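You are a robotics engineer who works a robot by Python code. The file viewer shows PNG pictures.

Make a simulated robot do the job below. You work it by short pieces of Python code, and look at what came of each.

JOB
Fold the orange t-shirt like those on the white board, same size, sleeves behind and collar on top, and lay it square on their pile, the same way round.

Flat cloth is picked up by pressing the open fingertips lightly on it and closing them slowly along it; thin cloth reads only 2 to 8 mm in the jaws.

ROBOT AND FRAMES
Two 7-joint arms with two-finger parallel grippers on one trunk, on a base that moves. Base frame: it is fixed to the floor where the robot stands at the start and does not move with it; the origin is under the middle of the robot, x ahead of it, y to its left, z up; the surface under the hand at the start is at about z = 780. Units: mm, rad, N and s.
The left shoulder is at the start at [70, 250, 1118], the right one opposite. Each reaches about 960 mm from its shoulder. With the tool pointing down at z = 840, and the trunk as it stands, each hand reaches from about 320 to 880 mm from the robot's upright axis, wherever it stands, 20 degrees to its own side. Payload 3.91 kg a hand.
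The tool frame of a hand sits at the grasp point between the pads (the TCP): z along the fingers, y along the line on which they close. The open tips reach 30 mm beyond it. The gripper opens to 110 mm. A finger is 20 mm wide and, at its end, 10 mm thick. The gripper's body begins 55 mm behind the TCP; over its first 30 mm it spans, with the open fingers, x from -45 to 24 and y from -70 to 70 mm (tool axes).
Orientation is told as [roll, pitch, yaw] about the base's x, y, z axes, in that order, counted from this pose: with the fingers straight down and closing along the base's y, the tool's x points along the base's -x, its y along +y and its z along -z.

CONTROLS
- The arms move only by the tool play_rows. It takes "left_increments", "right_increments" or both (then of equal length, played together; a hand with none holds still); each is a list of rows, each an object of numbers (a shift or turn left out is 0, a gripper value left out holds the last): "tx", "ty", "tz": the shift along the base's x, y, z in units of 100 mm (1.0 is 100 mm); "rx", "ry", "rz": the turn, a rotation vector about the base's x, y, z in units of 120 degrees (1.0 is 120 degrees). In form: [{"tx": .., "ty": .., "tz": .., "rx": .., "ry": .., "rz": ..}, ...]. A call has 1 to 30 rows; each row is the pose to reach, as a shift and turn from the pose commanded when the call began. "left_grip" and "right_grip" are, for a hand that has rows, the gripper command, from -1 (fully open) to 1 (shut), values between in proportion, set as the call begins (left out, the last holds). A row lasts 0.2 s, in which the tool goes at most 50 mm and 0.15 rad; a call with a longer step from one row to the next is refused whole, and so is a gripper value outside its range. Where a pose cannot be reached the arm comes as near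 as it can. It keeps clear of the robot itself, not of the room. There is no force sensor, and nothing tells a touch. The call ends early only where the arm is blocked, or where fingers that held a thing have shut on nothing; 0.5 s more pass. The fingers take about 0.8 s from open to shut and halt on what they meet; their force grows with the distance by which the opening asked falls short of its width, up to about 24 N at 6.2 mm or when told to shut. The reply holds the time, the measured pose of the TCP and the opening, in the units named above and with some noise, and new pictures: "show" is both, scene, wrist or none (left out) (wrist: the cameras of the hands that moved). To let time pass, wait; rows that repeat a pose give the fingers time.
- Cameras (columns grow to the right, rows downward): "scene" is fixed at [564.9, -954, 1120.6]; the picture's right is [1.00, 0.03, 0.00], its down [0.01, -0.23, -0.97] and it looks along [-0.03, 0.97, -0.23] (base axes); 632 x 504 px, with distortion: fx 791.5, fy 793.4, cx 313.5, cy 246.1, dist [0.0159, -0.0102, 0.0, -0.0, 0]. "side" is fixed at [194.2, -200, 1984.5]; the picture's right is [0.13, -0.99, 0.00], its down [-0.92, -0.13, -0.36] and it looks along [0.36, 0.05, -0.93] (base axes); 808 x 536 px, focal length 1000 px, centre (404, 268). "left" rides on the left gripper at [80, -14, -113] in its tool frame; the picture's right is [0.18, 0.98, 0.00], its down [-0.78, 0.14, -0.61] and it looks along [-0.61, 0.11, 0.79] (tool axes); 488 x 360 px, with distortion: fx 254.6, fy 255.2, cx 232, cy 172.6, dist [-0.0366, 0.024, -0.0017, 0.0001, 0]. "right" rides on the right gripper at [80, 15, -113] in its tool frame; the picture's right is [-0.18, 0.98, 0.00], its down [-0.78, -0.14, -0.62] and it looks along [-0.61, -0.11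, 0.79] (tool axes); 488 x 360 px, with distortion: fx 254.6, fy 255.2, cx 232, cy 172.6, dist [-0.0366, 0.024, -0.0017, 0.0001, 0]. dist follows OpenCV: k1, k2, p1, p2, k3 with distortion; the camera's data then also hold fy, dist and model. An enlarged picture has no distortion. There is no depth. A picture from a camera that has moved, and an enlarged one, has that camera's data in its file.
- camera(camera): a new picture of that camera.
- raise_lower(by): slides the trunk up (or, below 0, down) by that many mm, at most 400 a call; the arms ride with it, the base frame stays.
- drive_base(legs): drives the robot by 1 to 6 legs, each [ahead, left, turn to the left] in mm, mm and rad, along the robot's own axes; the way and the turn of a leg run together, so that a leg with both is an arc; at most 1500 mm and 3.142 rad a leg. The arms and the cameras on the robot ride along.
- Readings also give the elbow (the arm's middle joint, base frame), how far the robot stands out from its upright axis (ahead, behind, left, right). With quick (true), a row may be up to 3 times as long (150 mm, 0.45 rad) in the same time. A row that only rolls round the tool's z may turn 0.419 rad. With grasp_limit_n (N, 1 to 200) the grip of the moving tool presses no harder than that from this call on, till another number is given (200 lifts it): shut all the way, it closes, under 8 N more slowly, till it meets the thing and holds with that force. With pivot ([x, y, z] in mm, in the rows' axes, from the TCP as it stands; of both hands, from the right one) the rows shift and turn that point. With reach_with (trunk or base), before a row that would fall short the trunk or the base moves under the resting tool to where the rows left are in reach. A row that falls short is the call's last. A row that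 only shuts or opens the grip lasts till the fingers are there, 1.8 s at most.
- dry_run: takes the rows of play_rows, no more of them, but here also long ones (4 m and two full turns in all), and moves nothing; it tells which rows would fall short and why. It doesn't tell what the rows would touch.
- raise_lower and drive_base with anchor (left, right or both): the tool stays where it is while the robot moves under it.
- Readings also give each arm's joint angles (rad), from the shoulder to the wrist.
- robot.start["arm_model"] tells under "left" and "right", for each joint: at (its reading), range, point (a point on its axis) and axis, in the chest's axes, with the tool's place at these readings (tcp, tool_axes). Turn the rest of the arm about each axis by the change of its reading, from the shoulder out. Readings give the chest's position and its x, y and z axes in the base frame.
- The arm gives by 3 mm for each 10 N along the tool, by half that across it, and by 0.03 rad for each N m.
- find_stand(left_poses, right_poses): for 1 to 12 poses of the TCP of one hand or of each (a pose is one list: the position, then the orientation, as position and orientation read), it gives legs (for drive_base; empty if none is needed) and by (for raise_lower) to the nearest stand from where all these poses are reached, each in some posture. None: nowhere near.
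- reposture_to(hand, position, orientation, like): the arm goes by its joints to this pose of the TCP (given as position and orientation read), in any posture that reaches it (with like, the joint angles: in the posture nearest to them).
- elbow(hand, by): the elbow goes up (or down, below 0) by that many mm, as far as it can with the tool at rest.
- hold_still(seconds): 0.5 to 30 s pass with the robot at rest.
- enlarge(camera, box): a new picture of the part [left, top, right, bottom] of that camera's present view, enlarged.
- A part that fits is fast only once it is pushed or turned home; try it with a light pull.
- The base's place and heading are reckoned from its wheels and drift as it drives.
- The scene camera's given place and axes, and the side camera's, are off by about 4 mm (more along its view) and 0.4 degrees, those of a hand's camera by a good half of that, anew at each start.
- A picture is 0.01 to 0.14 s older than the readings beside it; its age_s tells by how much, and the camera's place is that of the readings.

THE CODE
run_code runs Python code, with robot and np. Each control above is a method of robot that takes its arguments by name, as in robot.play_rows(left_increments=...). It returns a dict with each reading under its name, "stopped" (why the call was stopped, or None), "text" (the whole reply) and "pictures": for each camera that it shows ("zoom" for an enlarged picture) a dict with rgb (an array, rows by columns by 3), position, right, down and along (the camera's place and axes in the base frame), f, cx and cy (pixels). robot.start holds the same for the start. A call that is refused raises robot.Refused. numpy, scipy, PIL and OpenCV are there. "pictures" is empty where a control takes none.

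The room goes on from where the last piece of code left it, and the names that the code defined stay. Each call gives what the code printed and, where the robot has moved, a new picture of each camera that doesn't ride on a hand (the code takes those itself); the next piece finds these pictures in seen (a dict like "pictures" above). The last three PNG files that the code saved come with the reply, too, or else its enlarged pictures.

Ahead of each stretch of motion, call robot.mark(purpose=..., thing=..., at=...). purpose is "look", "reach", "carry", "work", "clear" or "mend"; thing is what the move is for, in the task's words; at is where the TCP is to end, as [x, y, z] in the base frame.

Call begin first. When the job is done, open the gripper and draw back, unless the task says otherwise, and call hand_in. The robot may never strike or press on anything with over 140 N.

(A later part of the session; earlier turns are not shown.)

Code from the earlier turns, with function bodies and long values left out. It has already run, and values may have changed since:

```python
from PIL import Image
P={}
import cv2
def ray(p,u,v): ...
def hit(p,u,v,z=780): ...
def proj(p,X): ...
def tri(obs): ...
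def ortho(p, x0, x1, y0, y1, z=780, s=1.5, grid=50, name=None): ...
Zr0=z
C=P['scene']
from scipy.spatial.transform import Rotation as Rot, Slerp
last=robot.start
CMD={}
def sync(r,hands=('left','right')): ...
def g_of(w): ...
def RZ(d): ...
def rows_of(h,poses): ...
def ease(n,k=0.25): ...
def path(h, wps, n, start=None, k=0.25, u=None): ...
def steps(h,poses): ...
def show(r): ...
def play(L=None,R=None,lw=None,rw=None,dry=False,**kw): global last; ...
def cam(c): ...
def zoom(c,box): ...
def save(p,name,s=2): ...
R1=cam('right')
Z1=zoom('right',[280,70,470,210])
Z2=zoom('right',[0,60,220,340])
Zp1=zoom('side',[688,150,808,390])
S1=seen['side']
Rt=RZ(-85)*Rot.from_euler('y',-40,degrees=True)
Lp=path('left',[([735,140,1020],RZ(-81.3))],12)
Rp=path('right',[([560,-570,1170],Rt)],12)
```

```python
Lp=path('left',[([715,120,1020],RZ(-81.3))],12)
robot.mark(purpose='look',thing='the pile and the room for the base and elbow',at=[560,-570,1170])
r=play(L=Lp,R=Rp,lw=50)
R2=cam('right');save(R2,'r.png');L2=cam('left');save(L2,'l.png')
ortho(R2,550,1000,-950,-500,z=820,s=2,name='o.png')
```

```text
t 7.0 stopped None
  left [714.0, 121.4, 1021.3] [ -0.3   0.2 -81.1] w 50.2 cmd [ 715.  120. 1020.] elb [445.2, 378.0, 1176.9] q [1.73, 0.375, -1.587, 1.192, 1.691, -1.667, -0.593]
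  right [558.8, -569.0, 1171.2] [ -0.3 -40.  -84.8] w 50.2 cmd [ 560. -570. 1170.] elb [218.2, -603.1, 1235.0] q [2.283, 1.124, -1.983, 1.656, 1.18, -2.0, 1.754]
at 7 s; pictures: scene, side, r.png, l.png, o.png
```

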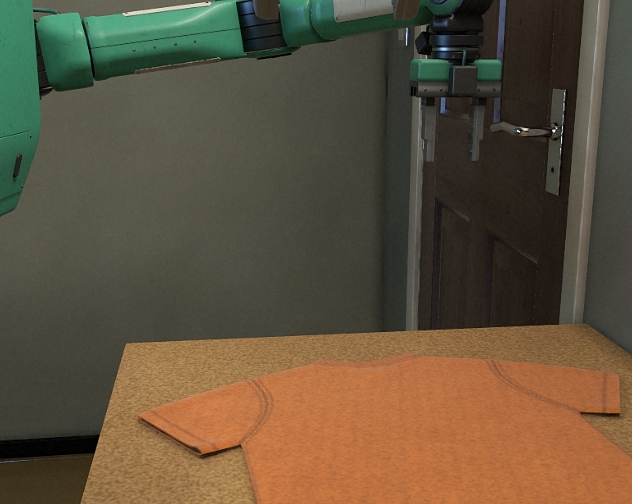

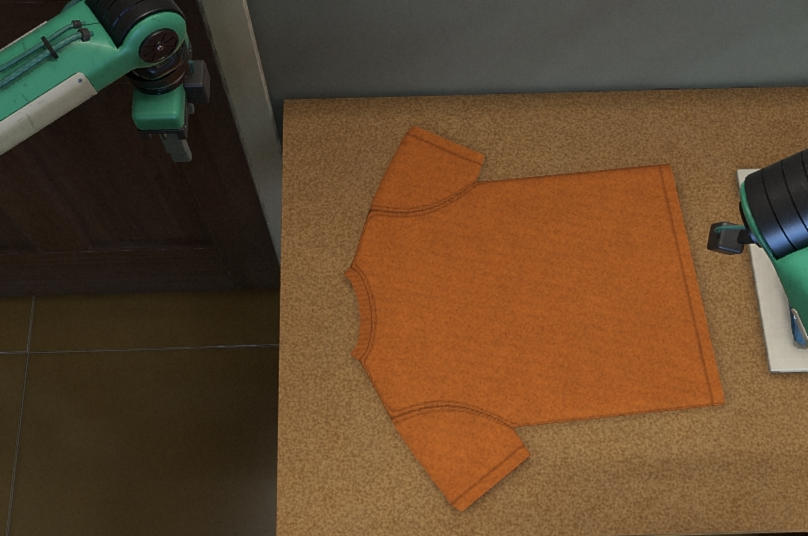

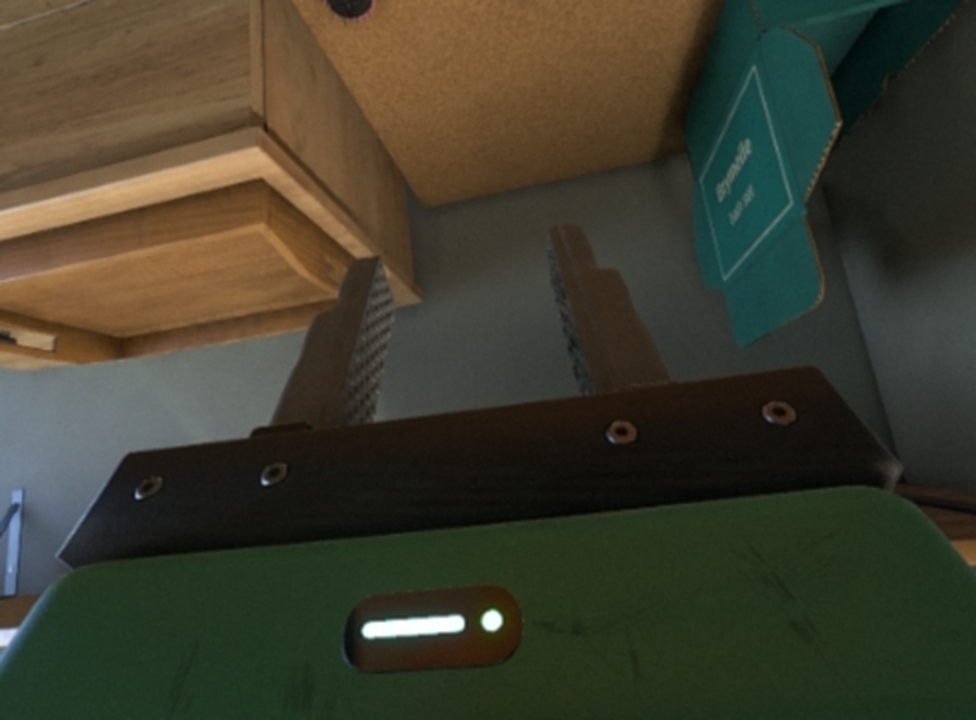

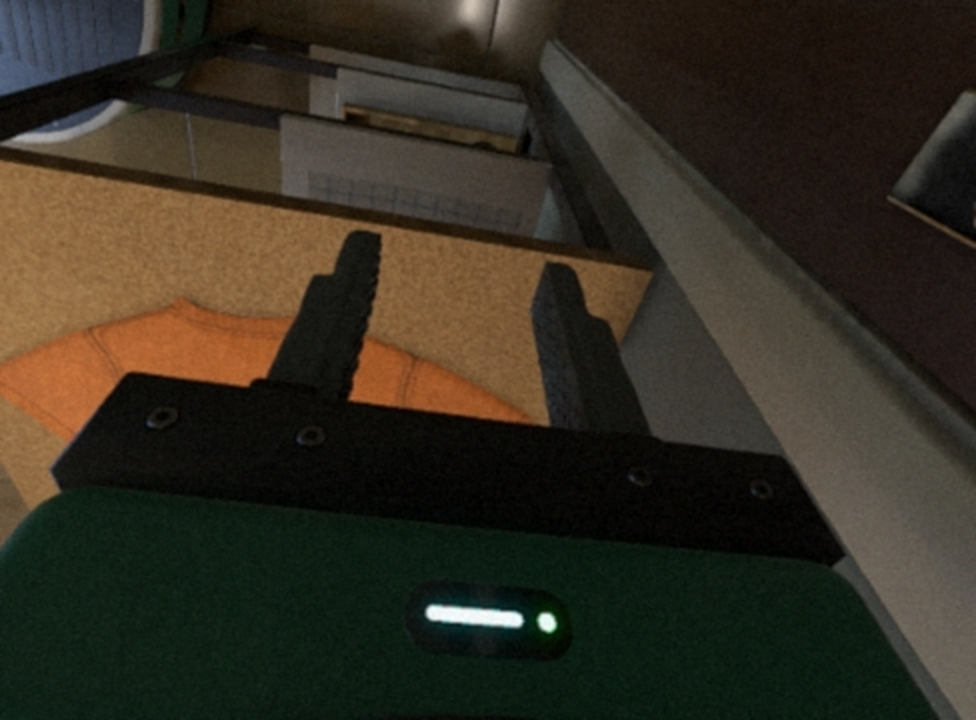

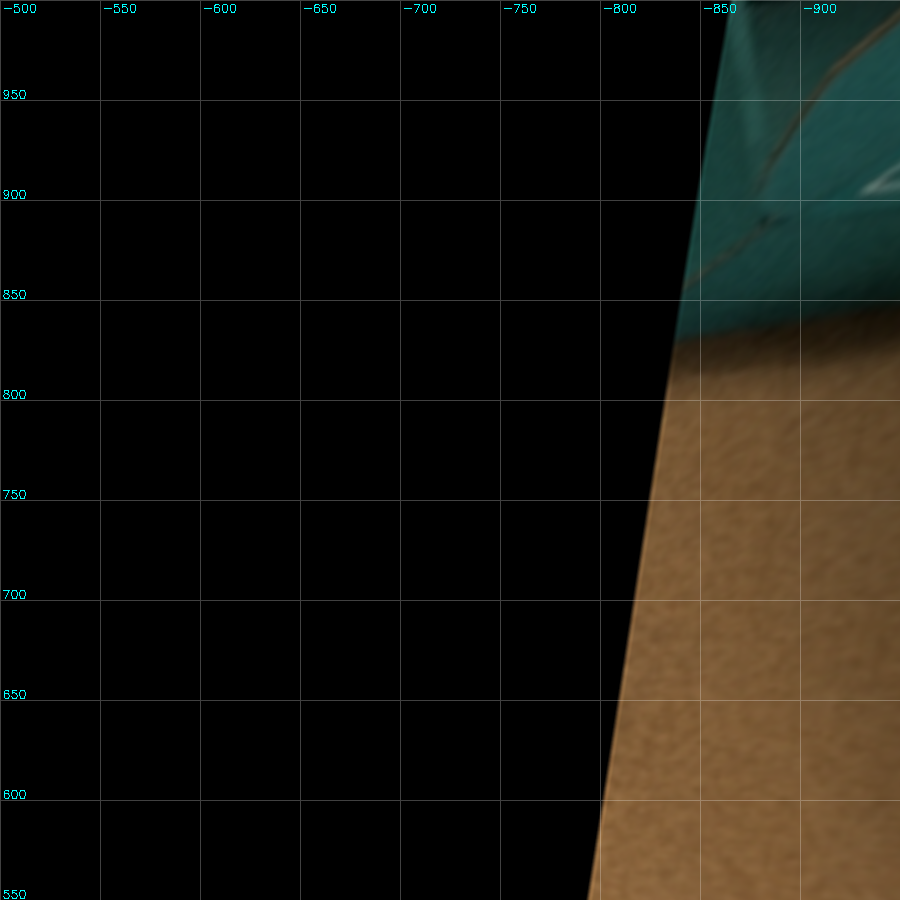

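```python
np.set_printoptions(precision=1,suppress=True)
for n,a,b in [('Y shoulderL',(775,212),(1108,140)),('Y collarL',(799,295),(1186,90)),('B farL',(728,178),(1087,170)),('board farL',(907,55),(974,68)),('board nearL',(36,140),(1084,742))]:
    print(n,tri([(Z1,a[0]/2,a[1]/2),(Zp1,b[0]/1.5,b[1]/1.5)]))
print('hem near',tri([(R1,529/2,122/2),(S1,723,404)]),hit(R1,529/2,122/2,783),hit(P['right'],371/2,185/2,783),hit(S1,723,404,783))
print('board nearL',hit(Zr0,335,60,786),hit(Z1,18,70,786),hit(Zp1,1084/1.5,742/1.5,786))
print('board nearR',hit(Zr0,32,164,786), 'farL',hit(Z1,907/2,55/2,786),hit(Zp1,974/1.5,68/1.5,786))
for zz in (810,820,830):
    print(zz,'Y nearR',hit(Zr0,77,232,zz),'Y nearL',hit(Z1,160/2,297/2,zz),'Y shL',hit(Z1,775/2,212/2,zz),'colL',hit(Z1,799/2,295/2,zz),'colR',hit(Z1,709/2,525/2,zz))
for zz in (795,805):
    print(zz,'B nearR',hit(Zr0,95,197,zz),'B nearL',hit(Z1,140/2,238/2,zz),'B farL',hit(Z1,728/2,178/2,zz))
# chest top, tray
for n,uv in [('top corner',(260,147)),('tray corner',(262,222)),('tray back',(122,340)),('top back',(420,300)),('table far corner',(428,206)),('box foot',(687,150))]:
    print(n,[hit(R2,uv[0]/2,uv[1]/2,zz) for zz in (780,900,950,1000)])
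for n,uv in [('base rim front',(160,20)),('rim corner',(125,112)),('rim side',(50,140)),('green',(205,20)),('leg foot',(240,35)),('stuff',(310,45)),('stuff top',(282,114))]:
    print(n,[hit(L2,uv[0]/2,uv[1]/2,zz) for zz in (0,100,200,300,400)])
save(zoom('left',[0,0,180,130]),'z1.png')
ortho(Z1,600,920,-850,-530,z=820,s=3,name='o.png');ortho(Zr0,600,920,-850,-530,z=820,s=3,name='o2.png')
```

```text
Y shoulderL (array([ 792.1, -583.5,  860.1]), [3.254997139483032, 3.254997139483047])
Y collarL (array([ 822.6, -614.9,  850.7]), [4.246992718362035, 4.246992718362221])
B farL (array([ 788.2, -581.7,  841.5]), [3.6827321871674834, 3.6827321871674963])
board farL (array([ 832.4, -544.6,  828.3]), [2.030642504353774, 2.0306425043537217])
board nearL (array([ 613. , -635.7,  690.5]), [0.1928293832920617, 0.19282938329238059])
hem near (array([ 548.6, -559.3,  733.7]), [3.0573473070217987, 3.057347307021943]) [ 542.7 -544.   783. ] [ 540.5 -542.7  783. ] [ 534. -548.  783.]
board nearL [ 587.9 -598.7  786. ] [ 589.4 -599.3  786. ] [ 582.2 -603.7  786. ]
board nearR [ 628.9 -837.2  786. ] farL [ 869.8 -554.1  786. ] [ 856.3 -559.4  786. ]
810 Y nearR [ 675.9 -818.4  810. ] Y nearL [ 637.7 -643.8  810. ] Y shL [ 835.6 -600.4  810. ] colL [ 860.9 -630.   810. ] colR [ 882.1 -731.3  810. ]
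820 Y nearR [ 668.3 -807.7  820. ] Y nearL [ 633.9 -638.7  820. ] Y shL [ 826.9 -596.3  820. ] colL [ 851.6 -625.2  820. ] colR [ 872.2 -724.   820. ]
830 Y nearR [ 660.7 -796.9  830. ] Y nearL [ 630.1 -633.6  830. ] Y shL [ 818.2 -592.3  830. ] colL [ 842.3 -620.4  830. ] colR [ 862.4 -716.7  830. ]
795 B nearR [ 658.3 -801.9  795. ] B nearL [ 630.6 -629.   795. ] B farL [ 825.9 -595.3  795. ]
805 B nearR [ 651.5 -792.1  805. ] B nearL [ 627.1 -624.4  805. ] B farL [ 817.7 -591.6  805. ]
top corner [array([  308.9, -1016.1,   780. ]), array([ 380.1, -852.1,  900. ]), array([ 409.8, -783.8,  950. ]), array([ 439.5, -715.5, 1000. ])]
tray corner [array([  223.8, -1213.3,   780. ]), array([ 319. , -993.8,  900. ]), array([ 358.6, -902.3,  950. ]), array([ 398.3, -810.8, 1000. ])]
tray back [array([ -430.6, -1768.6,   780. ]), array([ -151.1, -1392.7,   900. ]), array([  -34.7, -1236.1,   950. ]), array([   81.8, -1079.4,  1000. ])]
top back [array([  423.8, -1741.8,   780. ]), array([  462.7, -1373.4,   900. ]), array([  478.9, -1219.9,   950. ]), array([  495.1, -1066.4,  1000. ])]
table far corner [array([  506.8, -1233.2,   780. ]), array([  522.3, -1008.1,   900. ]), array([ 528.7, -914.3,  950. ]), array([ 535.2, -820.5, 1000. ])]
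box foot [array([  924.5, -1158.7,   780. ]), array([ 822.3, -954.5,  900. ]), array([ 779.8, -869.5,  950. ]), array([ 737.2, -784.4, 1000. ])]
base rim front [array([169.3, -85.6,   0. ]), array([215. , -60.5, 100. ]), array([260.7, -35.5, 200. ]), array([306.4, -10.4, 300. ]), array([352.1,  14.6, 400. ])]
rim corner [array([  95.9, -283.4,    0. ]), array([ 148. , -240.9,  100. ]), array([ 200.2, -198.4,  200. ]), array([ 252.4, -156. ,  300. ]), array([ 304.6, -113.5,  400. ])]
rim side [array([ -62.4, -398.6,    0. ]), array([   3.7, -346. ,  100. ]), array([  69.9, -293.4,  200. ]), array([ 136. , -240.7,  300. ]), array([ 202.1, -188.1,  400. ])]
green [array([250.6, -57.3,  -0. ]), array([289.1, -34.7, 100. ]), array([327.7, -12.2, 200. ]), array([366.2,  10.4, 300. ]), array([404.7,  32.9, 400. ])]
leg foot [array([315.7, -60.7,   0. ]), array([348.5, -37.9, 100. ]), array([381.3, -15. , 200. ]), array([414.1,   7.8, 300. ]), array([446.9,  30.7, 400. ])]
stuff [array([446.7, -33.5,   0. ]), array([468., -13., 100.]), array([489.2,   7.4, 200. ]), array([510.5,  27.9, 300. ]), array([531.7,  48.3, 400. ])]
stuff top [array([ 410.6, -179.4,    0. ]), array([ 435.1, -146.1,  100. ]), array([ 459.5, -112.8,  200. ]), array([483.9, -79.5, 300. ]), array([508.4, -46.2, 400. ])]
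at 7 s; pictures: z1.png, o.png, o2.png
```

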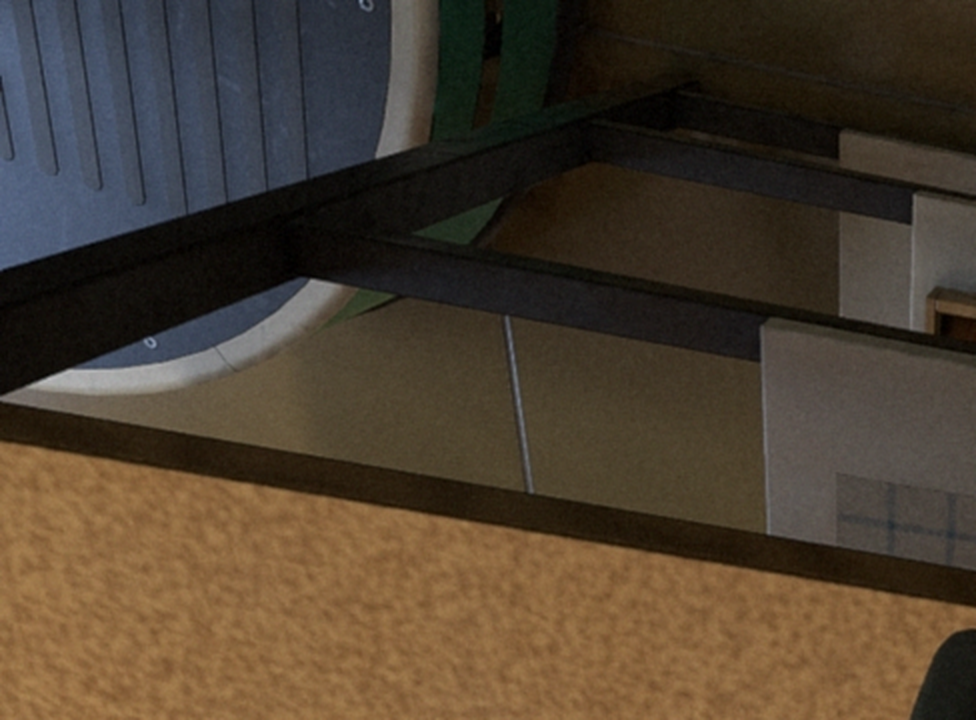

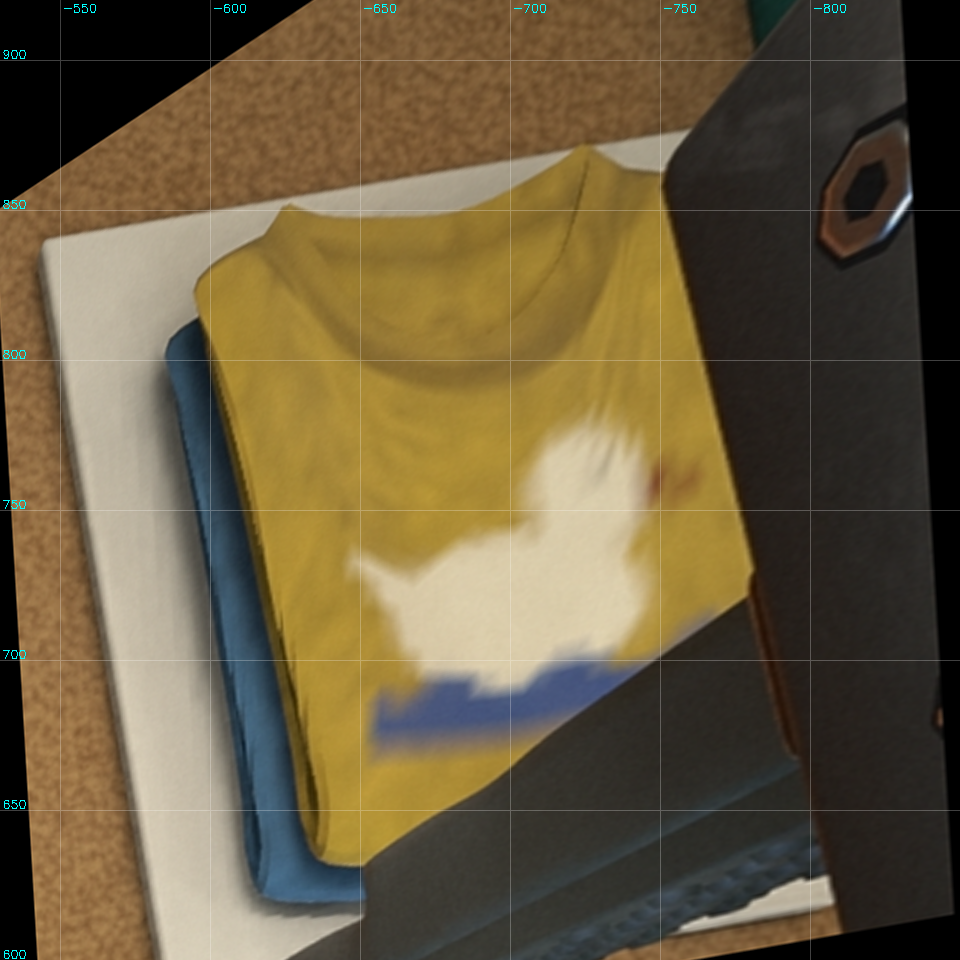

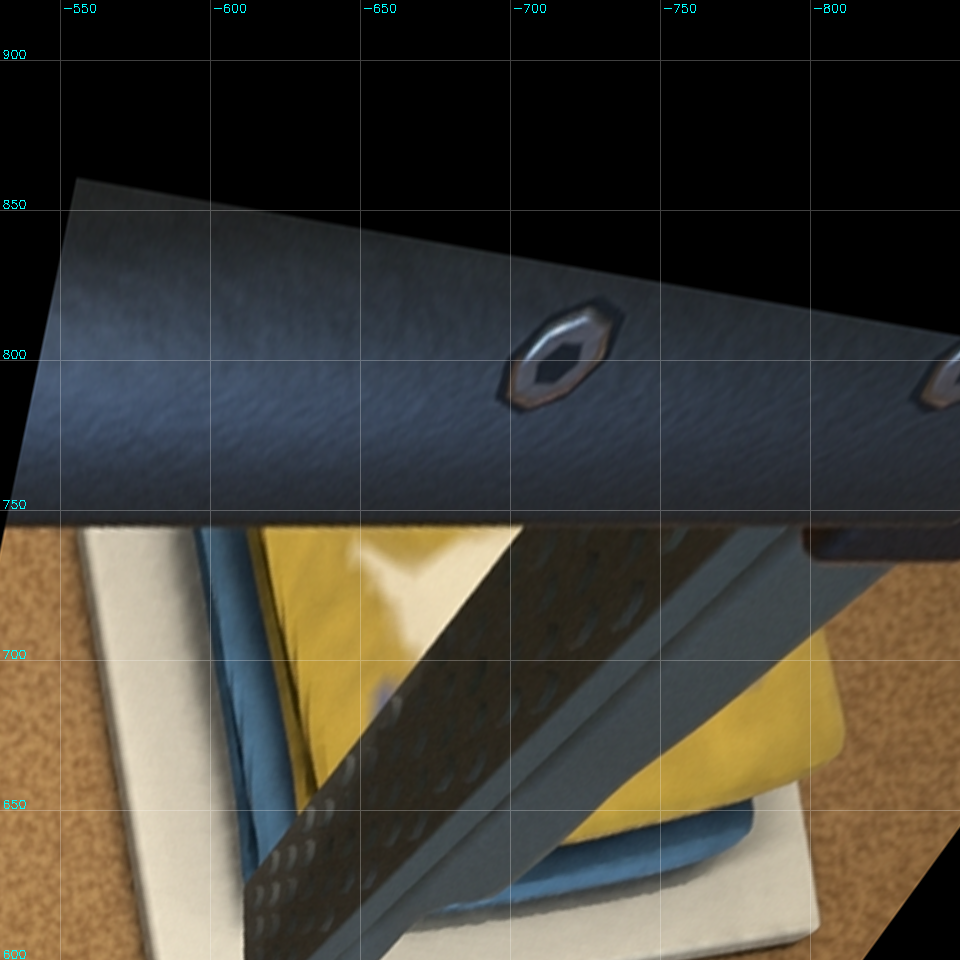

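```python
robot.mark(purpose='reach',thing='orange t-shirt, far sleeve and hem corner',at=[838,-173,812])
r=robot.drive_base(legs=[[10,-280,0],[72,-122,0.087]]);last=r
sync(r);show(r);print(r['robot x, y, heading'],r['chest position'],r['stands out'])
L3=cam('left');save(L3,'l.png');R3=cam('right');save(R3,'r.png')
```

```text
t 13.7 stopped stopped in leg 2: the robot was blocked (the scanner: something stands in an arm's way); the commanded pose is now the measured one
  left [767.1, -193.0, 1021.0] [ -0.3   0.2 -77.7] w 50.2 cmd [ 767.1 -193.  1021. ] elb [483.0, 47.0, 1177.1] q [1.728, 0.375, -1.587, 1.192, 1.691, -1.667, -0.593]
  right [653.1, -891.2, 1171.1] [ -0.3 -40.  -81.4] w 50.2 cmd [ 653.1 -891.2 1171.1] elb [314.9, -944.9, 1235.0] q [2.283, 1.126, -1.983, 1.656, 1.18, -2.0, 1.754]
[64.8, -357.8, 0.059] [66.0, -357.5, 1117.5] [780.0, 290.0, 450.0, 680.0]
at 14 s; pictures: scene, side, l.png, r.png
```

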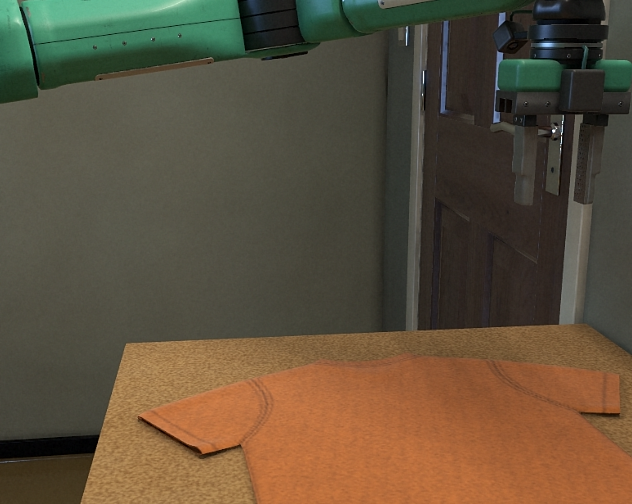

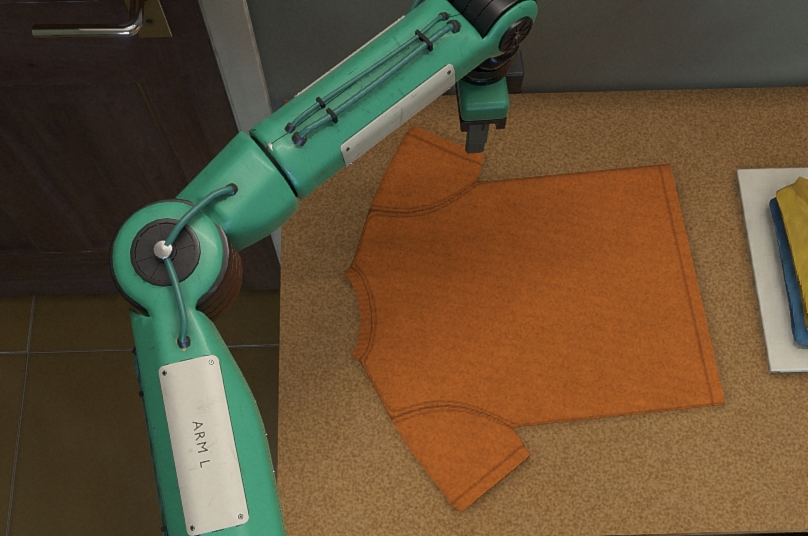

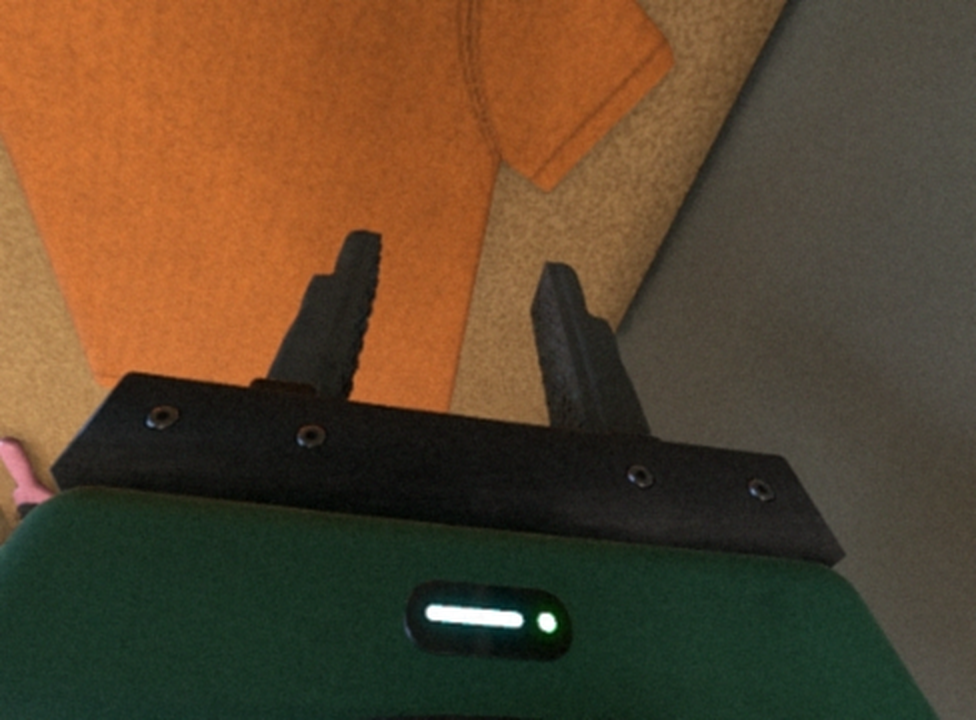

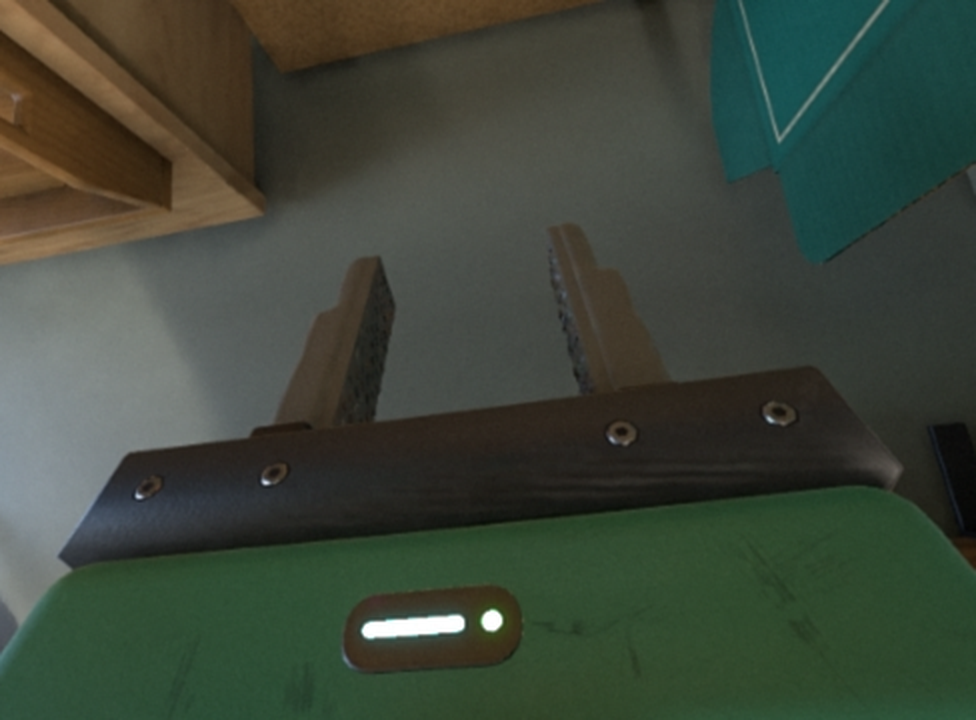

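```python
# right wall plane: through table's far right corner, turned 9.3 deg
nw=np.array([-np.sin(np.radians(9.3)),np.cos(np.radians(9.3)),0]);pw=np.array([507,-1240,0])
def wall(p,u,v,off=0):
    o,d=ray(p,u,v);return o+d*((pw-o)@nw+off)/(d@nw)
for n,p,uv in [('L bracket bot',R2,(17,490)),('L bracket top',R2,(10,595)),('L shelf',R2,(30,600)),('R shelf',R2,(900,490)),('R bracket',R3,(945,425)),('R shelf',R3,(965,545))]:
    print(n,wall(p,uv[0]/2,uv[1]/2))
print('chest back corner',tri([(R2,210,150),(R3,132,106)]),'flap tip',tri([(R2,744/2,345/2),(R3,818/2,264/2)]))
ZL=zoom('left',[200,0,380,130]);save(ZL,'z1.png')
ortho(L3,600,950,-520,-60,z=784,s=2,name='o.png')
Zp2=zoom('side',[688,150,808,390]);save(Zp2,'z3.png',1.5)
S2=seen['side']
```

```text
L bracket bot [ -337.  -1378.2  1174.1]
L bracket top [ -333.4 -1377.6  1358.6]
L shelf [ -289.1 -1370.4  1369.7]
R shelf [ 1089.4 -1144.6  1313.1]
R bracket [ 1032.1 -1154.   1224.6]
R shelf [ 1019.8 -1156.   1313. ]
chest back corner (array([  479.8, -1221. ,   948.3]), [1.6614857929156057, 1.6614857929152644]) flap tip (array([  886.8, -1054.5,  1112.2]), [0.7126743699008375, 0.7126743699009415])
at 14 s; pictures: z1.png, o.png, z3.png
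```

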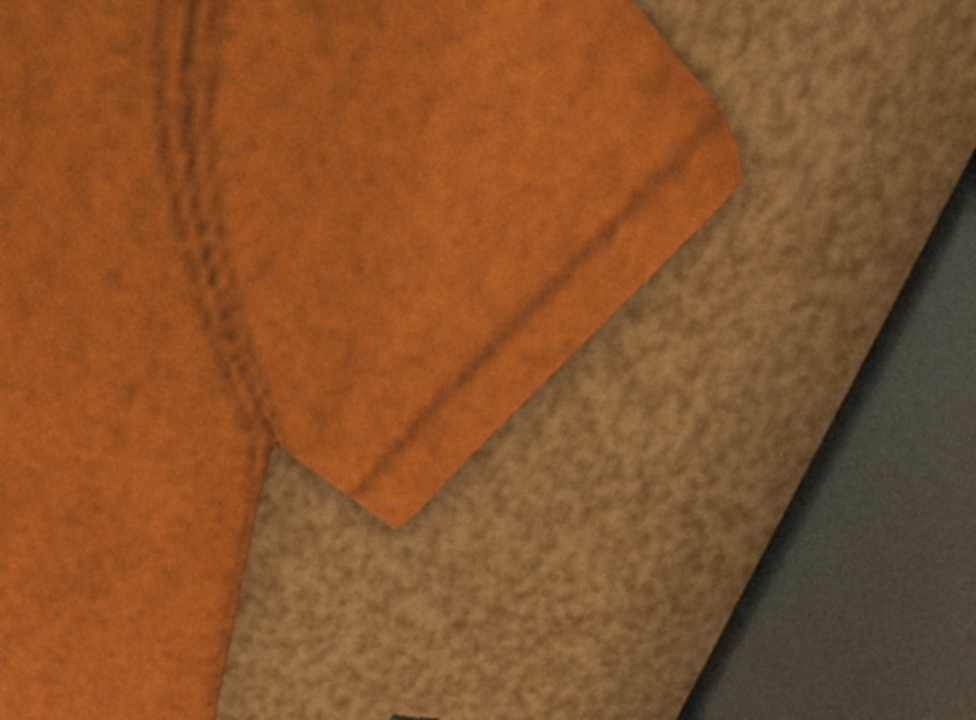

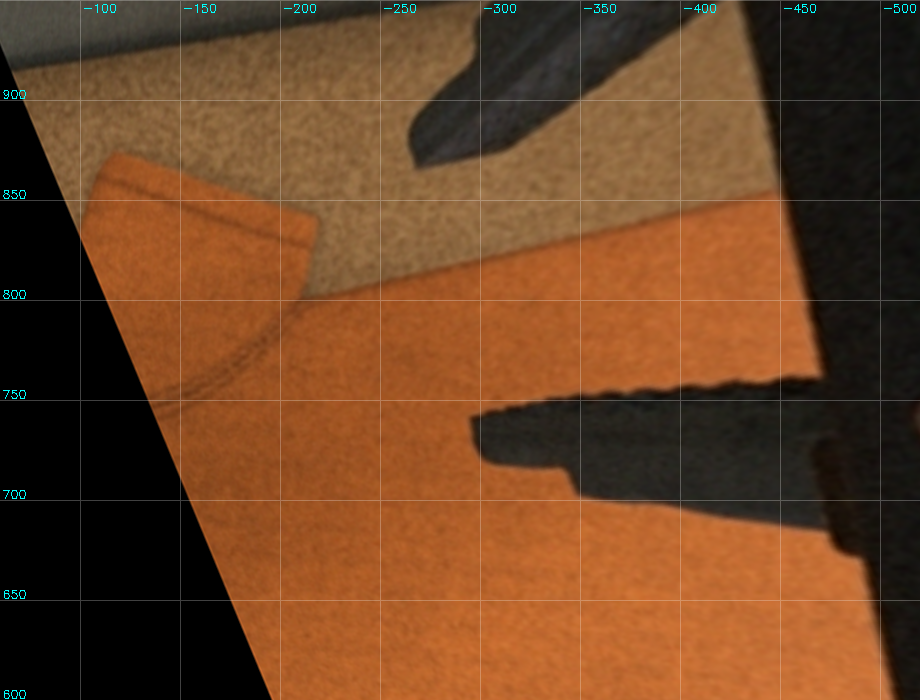

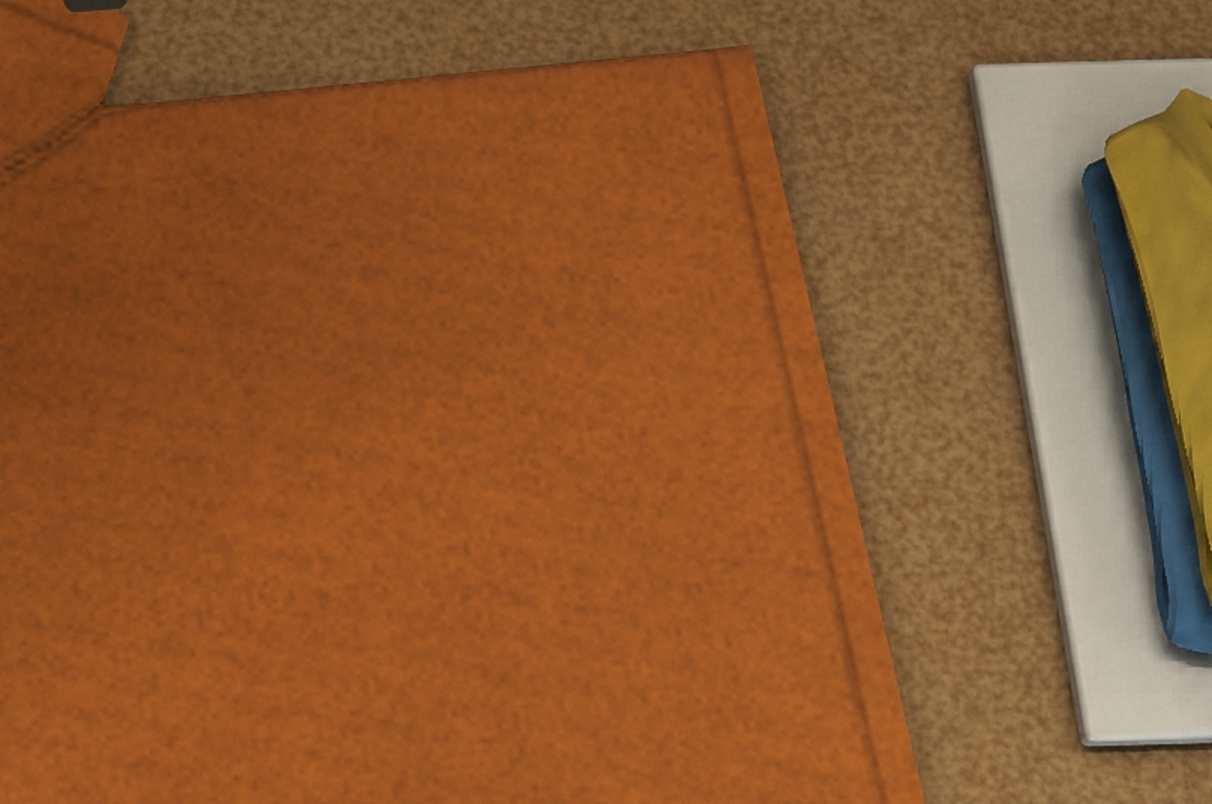

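```python
SOFF=np.array([8.5,4.3,0])
def fix(p):
    q=dict(p);q['position']=np.array(p['position'])+SOFF;return q
def omask(im):
    h=cv2.cvtColor(cv2.GaussianBlur(im,(0,0),1.0),cv2.COLOR_RGB2HSV)
    return ((h[...,0]<14)&(h[...,1]>165)&(h[...,2]>60)).astype('u1')
Sf=fix(S1)
m=omask(Sf['rgb']);cs,_=cv2.findContours(m,cv2.RETR_EXTERNAL,cv2.CHAIN_APPROX_NONE);c=max(cs,key=cv2.contourArea)
ap=cv2.approxPolyDP(c,2.0,True)[:,0]
pts=np.array([hit(Sf,u,v,784) for u,v in ap]);
cont0=np.array([hit(Sf,u,v,784) for u,v in c[:,0]])[:,:2]
# symmetry axis
from scipy.optimize import minimize
from scipy.spatial import cKDTree
def symc(x):
    a=np.radians(x[0]);t=np.array([np.cos(a),np.sin(a)]);o=np.array([x[1],-506.])
    q=cont0-2*np.outer((cont0-o)@t,t);return cKDTree(cont0).query(q)[0].mean()
res=minimize(symc,[13.7,703],method='Nelder-Mead');print(res.x,res.fun)
ANG=res.x[0];T=np.array([np.cos(np.radians(ANG)),np.sin(np.radians(ANG)),0]);U=np.array([-T[1],T[0],0])  # U: hem -> collar
O=np.array([res.x[1],-506.,0]);uu=(np.c_[cont0,0*cont0[:,0]]-O)@U;O=O+U*np.percentile(uu,3)
def W(t,u,z): return O+T*t+U*u+np.array([0,0,z])
def tu(X): X=np.array(X,float);return np.array([(X-O)@T,(X-O)@U,X[2]])
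print(O,ANG)
for p_ in pts:print(p_[:2],tu(p_)[:2])
def sortho(p,t0=-280,t1=280,u0=-60,u1=500,z=784,s=1.7,grid=50,name=None):
    Wd=int((u1-u0)*s);H=int((t1-t0)*s)
    uu,tt=np.meshgrid(u1-(np.arange(Wd)+.5)/s,t1-(np.arange(H)+.5)/s)
    X=O+np.outer(tt.ravel(),T)+np.outer(uu.ravel(),U)+[0,0,z]
    uv,dep=proj(p,X);uv[dep<=1]=-100
    im=cv2.remap(np.ascontiguousarray(p['rgb']),uv[:,0].reshape(H,Wd).astype('f4'),uv[:,1].reshape(H,Wd).astype('f4'),cv2.INTER_CUBIC)
    if grid:
        ov=im.copy()
        ts=range(int(np.ceil(t0/grid))*grid,int(t1)+1,grid);us=range(int(np.ceil(u0/grid))*grid,int(u1)+1,grid)
        for t in ts:cv2.line(ov,(0,int((t1-t)*s)),(Wd,int((t1-t)*s)),(255,255,255),1)
        for u in us:cv2.line(ov,(int((u1-u)*s),0),(int((u1-u)*s),H),(255,255,255),1)
        im=cv2.addWeighted(im,.8,ov,.2,0)
        for t in ts:cv2.putText(im,str(t),(2,int((t1-t)*s)-2),0,.4,(0,255,255),1)
        for u in us:cv2.putText(im,str(u),(int((u1-u)*s)+2,12),0,.4,(0,255,255),1)
    if name:Image.fromarray(im).save(name)
    return im
sortho(Sf,name='o.png')
print('tray foot',hit(R2,131,89,948),'top corner',hit(R2,130,73.5,948),[hit(R2,131,111,z) for z in (975,990,1000)])
```

```text
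[ 13.8 703.6] 0.7193788047495884
[ 703.6 -506.3    0. ] 13.793547131071515
[ 865.6 -109.8] [251.9 346.5]
[772.  -80.9] [167.8 396.9]
[671.8 -66.7] [ 73.9 434.5]
[649.5 -57.2] [ 54.5 449.1]
[624.6 -76.6] [ 25.7 436.2]
[600.  -85.5] [ -0.3 433.4]
[561.7 -88.8] [-38.3 439.3]
[543.8 -82.7] [-54.2 449.5]
[ 529.5 -101.2] [-72.6 434.9]
[ 442.4 -164.4] [-172.1  394.4]
[ 374.1 -233. ] [-254.9  344. ]
[ 373.1 -242.6] [-258.2  334.9]
[ 444.2 -311.8] [-205.6  250.8]
[ 451.7 -313.5] [-198.7  247.3]
[ 475.9 -293.1] [-170.4  261.4]
[ 481.2 -296.3] [-165.9  257. ]
[ 543.5 -543.4] [-164.3    2.1]
[ 824.3 -477.2] [124.1  -0.5]
[ 863.  -463.8] [164.9   3.3]
[ 803.4 -213.7] [166.7 260.4]
[ 844.5 -216. ] [206.1 248.3]
[ 875.1 -122.3] [258.1 332.1]
[ 874.2 -115.5] [258.8 338.9]
tray foot [ 391.4 -829.   948. ] top corner [ 408.6 -786.5  948. ] [array([ 378.5, -856.6,  975. ]), array([ 390.4, -829.1,  990. ]), array([ 398.3, -810.8, 1000. ])]
at 14 s; pictures: o.png
```

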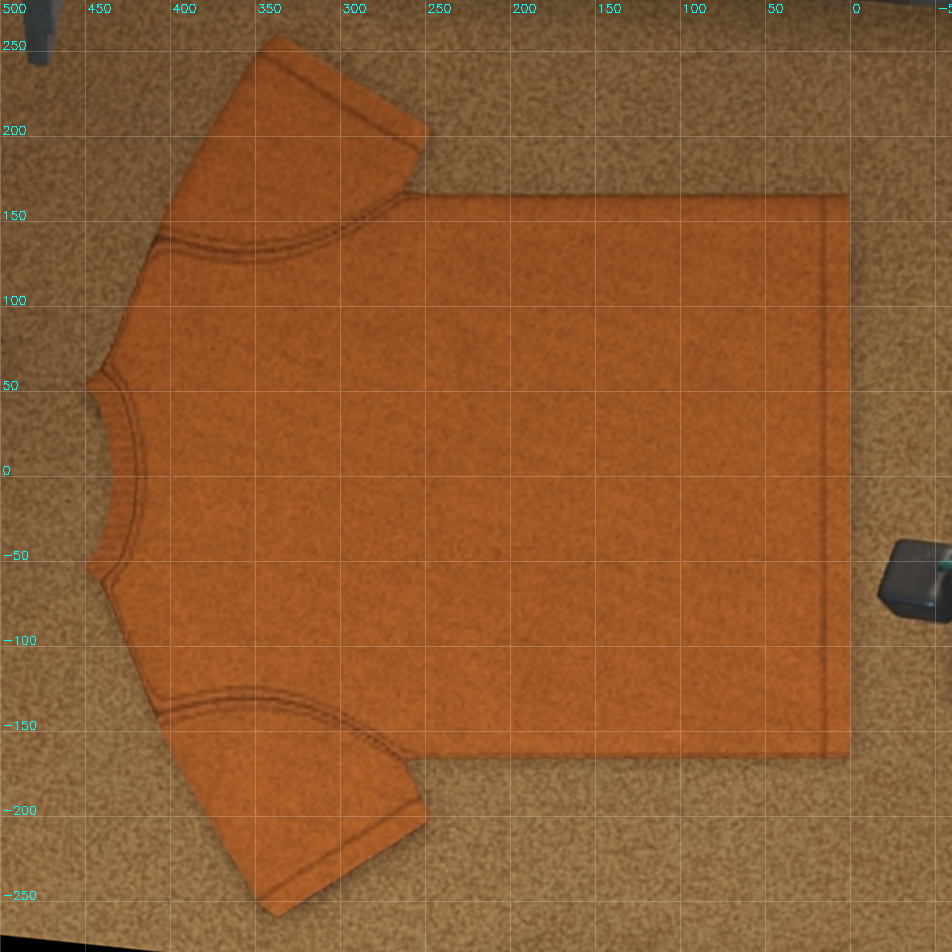

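```python
YS=ANG-90
Lp=path('left',[(W(215,305,900),RZ(YS))],10)
Rp=path('right',[([770,-660,1075],RZ(YS))],10)
print(steps('left',Lp),steps('right',Rp))
robot.mark(purpose='reach',thing='orange t-shirt, far sleeve and hem corner',at=W(153,30,812).tolist())
r=play(L=Lp,R=Rp,lw=44,rw=44)
R4=cam('right');save(R4,'r.png');L4=cam('left')
Z4=zoom('right',[110,0,380,200]);
ortho(Z4,580,920,-880,-530,z=822,s=3,name='o.png')
sortho(L4,100,320,180,420,s=4,name='o2.png')
```

```text
(np.float64(18.0), 0.003) (np.float64(34.3), 0.087)
t 16.2 stopped None
  left [839.2, -158.3, 899.6] [  0.    0.2 -76.2] w 44.3 cmd [ 839.7 -158.9  900. ] elb [502.0, 4.9, 1111.9] q [1.559, 0.264, -1.627, 0.836, 1.595, -1.517, -0.817]
  right [769.9, -659.9, 1075.7] [  0.1   0.  -76.2] w 44.3 cmd [ 770. -660. 1075.] elb [445.1, -844.0, 1227.9] q [1.957, 0.756, -1.817, 1.297, 1.827, -1.663, 1.908]
at 16 s; pictures: scene, side, r.png, o.png, o2.png
```

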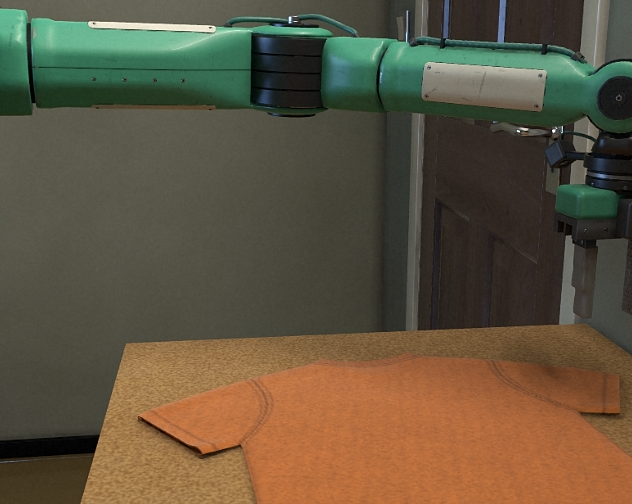

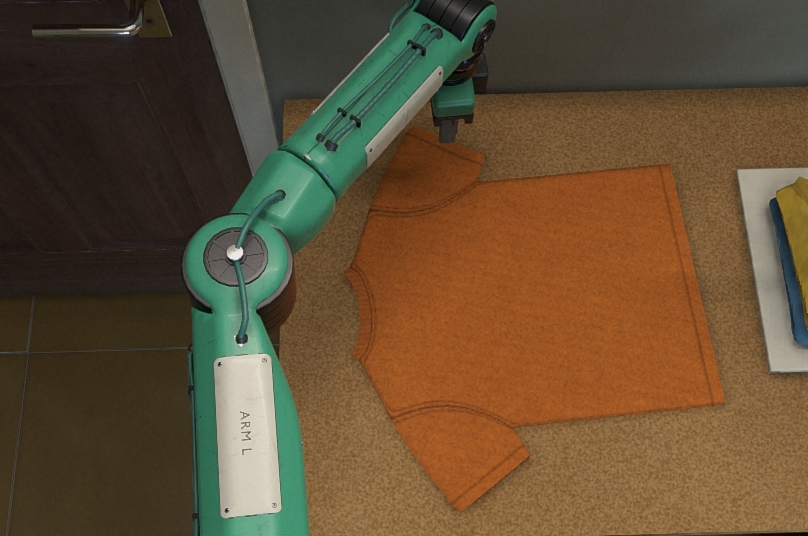

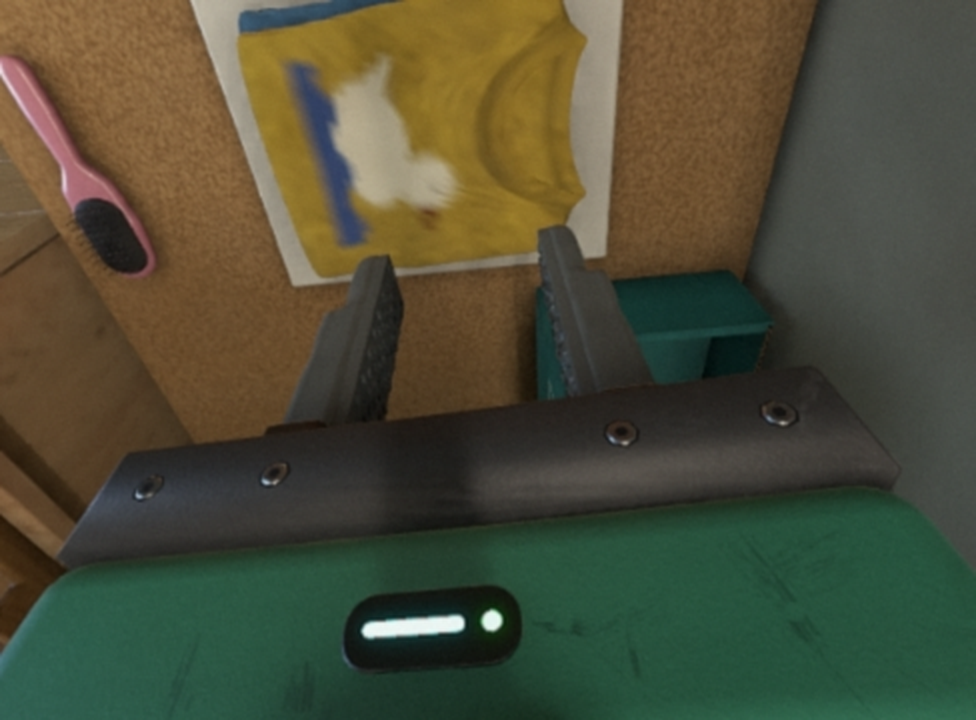

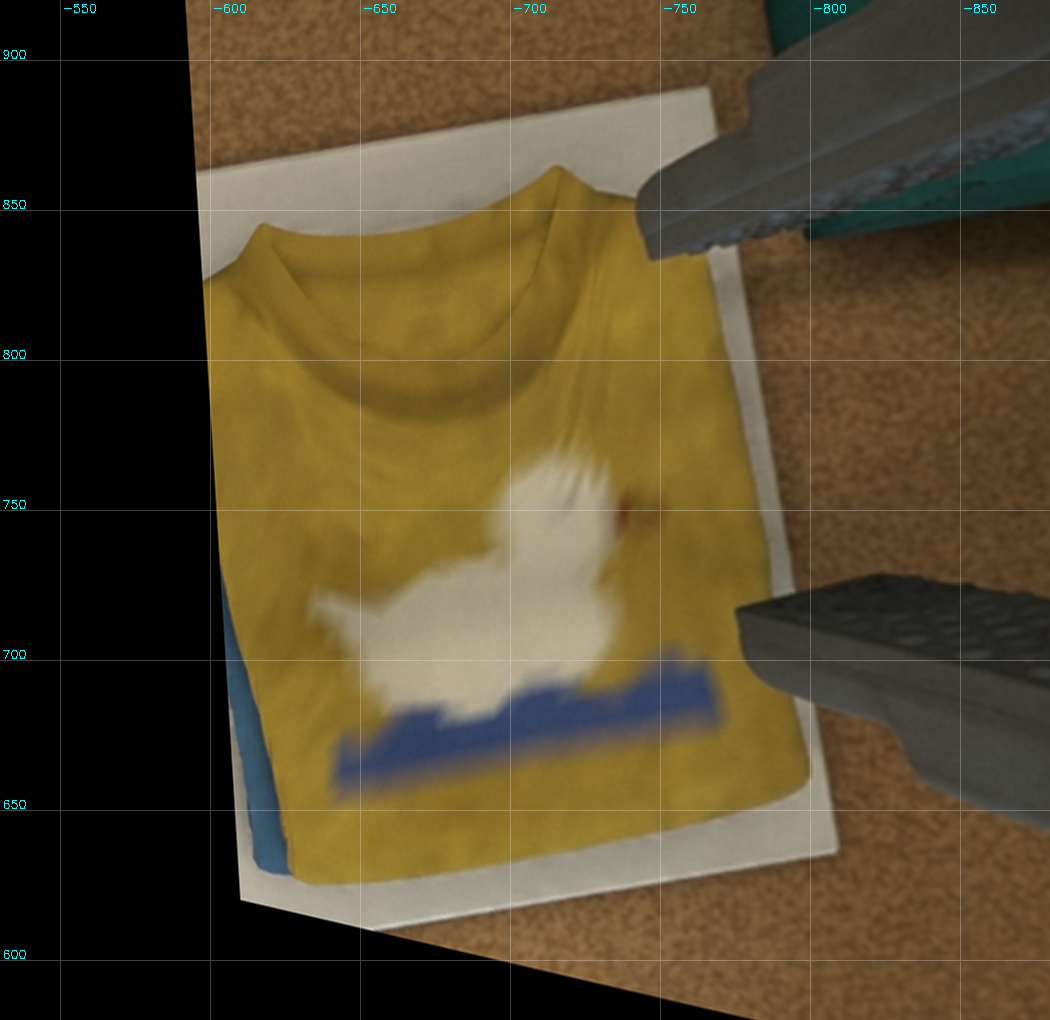

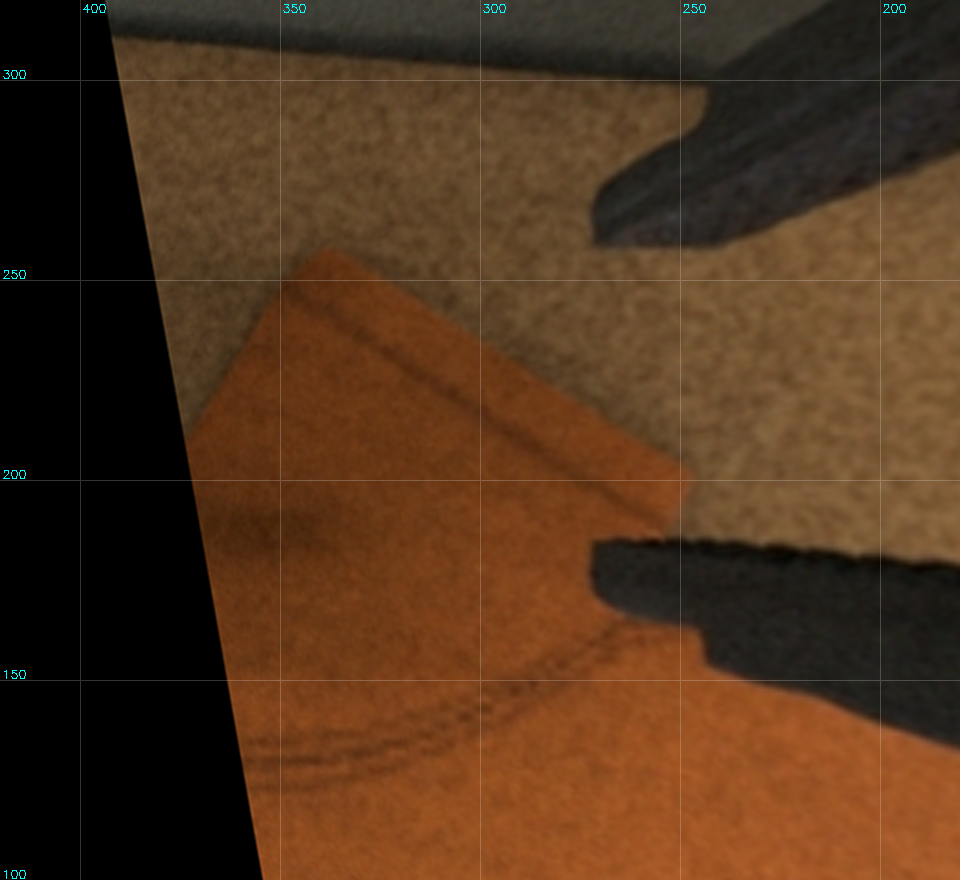

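```python
def opx(p,c,r_,x1,y1,s,z):  # ortho pixel -> image pixel
    return proj(p,[x1-r_/s,y1-c/s,z])[0][0]
print('board nearR',hit(Z4,*opx(Z4,838,852,920,-530,3,822),786),'farR',hit(Z4,*opx(Z4,709,87,920,-530,3,822),786))
for n,a,b in [('colL',(799,295),(264,224)),('colR',(709,525),(557,166)),('beak',(398,565),(622,514)),('tail',(440,335),(314,600))]:
    print(n,tri([(Z1,a[0]/2,a[1]/2),(Z4,*opx(Z4,*b,920,-530,3,822))]))
Lp=path('left',[(W(222,300,838),RZ(YS))],10)
Rp=path('right',[(W(145,-20,930),RZ(YS)),(W(153,30,838),RZ(YS))],10)
print(steps('left',Lp),steps('right',Rp))
r=play(L=Lp,R=Rp)
R5=cam('right');L5=cam('left')
a=sortho(L5,140,320,220,400,s=3);b=sortho(R5,70,250,-60,120,s=3)
Image.fromarray(np.hstack([a,b])).save('o.png')
Image.fromarray(np.hstack([L5['rgb'],R5['rgb']])).save('w.png')
```

```text
board nearR [ 623.3 -832.1  786. ] farR [ 903.4 -784.8  786. ]
colL (array([ 842.7, -618.7,  830.4]), [1.7556668214539377, 1.7556668214539335])
colR (array([ 861.5, -713.9,  831.3]), [1.7875136714142972, 1.787513671414109])
beak (array([ 748. , -734.4,  836.1]), [3.2189346399367436, 3.218934639936577])
tail (array([ 721.5, -633.5,  842.5]), [2.1406822803958194, 2.1406822803958043])
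(np.float64(7.8), 0.0) (np.float64(44.9), 0.0)
t 19.2 stopped None
  left [847.5, -161.5, 837.9] [  0.    0.2 -76.2] w 44.3 cmd [ 847.7 -162.   838. ] elb [504.9, -15.0, 1081.2] q [1.484, 0.209, -1.658, 0.733, 1.585, -1.435, -0.864]
  right [845.4, -440.0, 837.7] [  0.    0.  -76.4] w 44.3 cmd [ 845.1 -440.7  838. ] elb [543.9, -649.9, 1106.9] q [1.559, 0.227, -1.843, 0.853, 1.742, -1.353, 2.002]
at 19 s; pictures: scene, side, o.png, w.png
```

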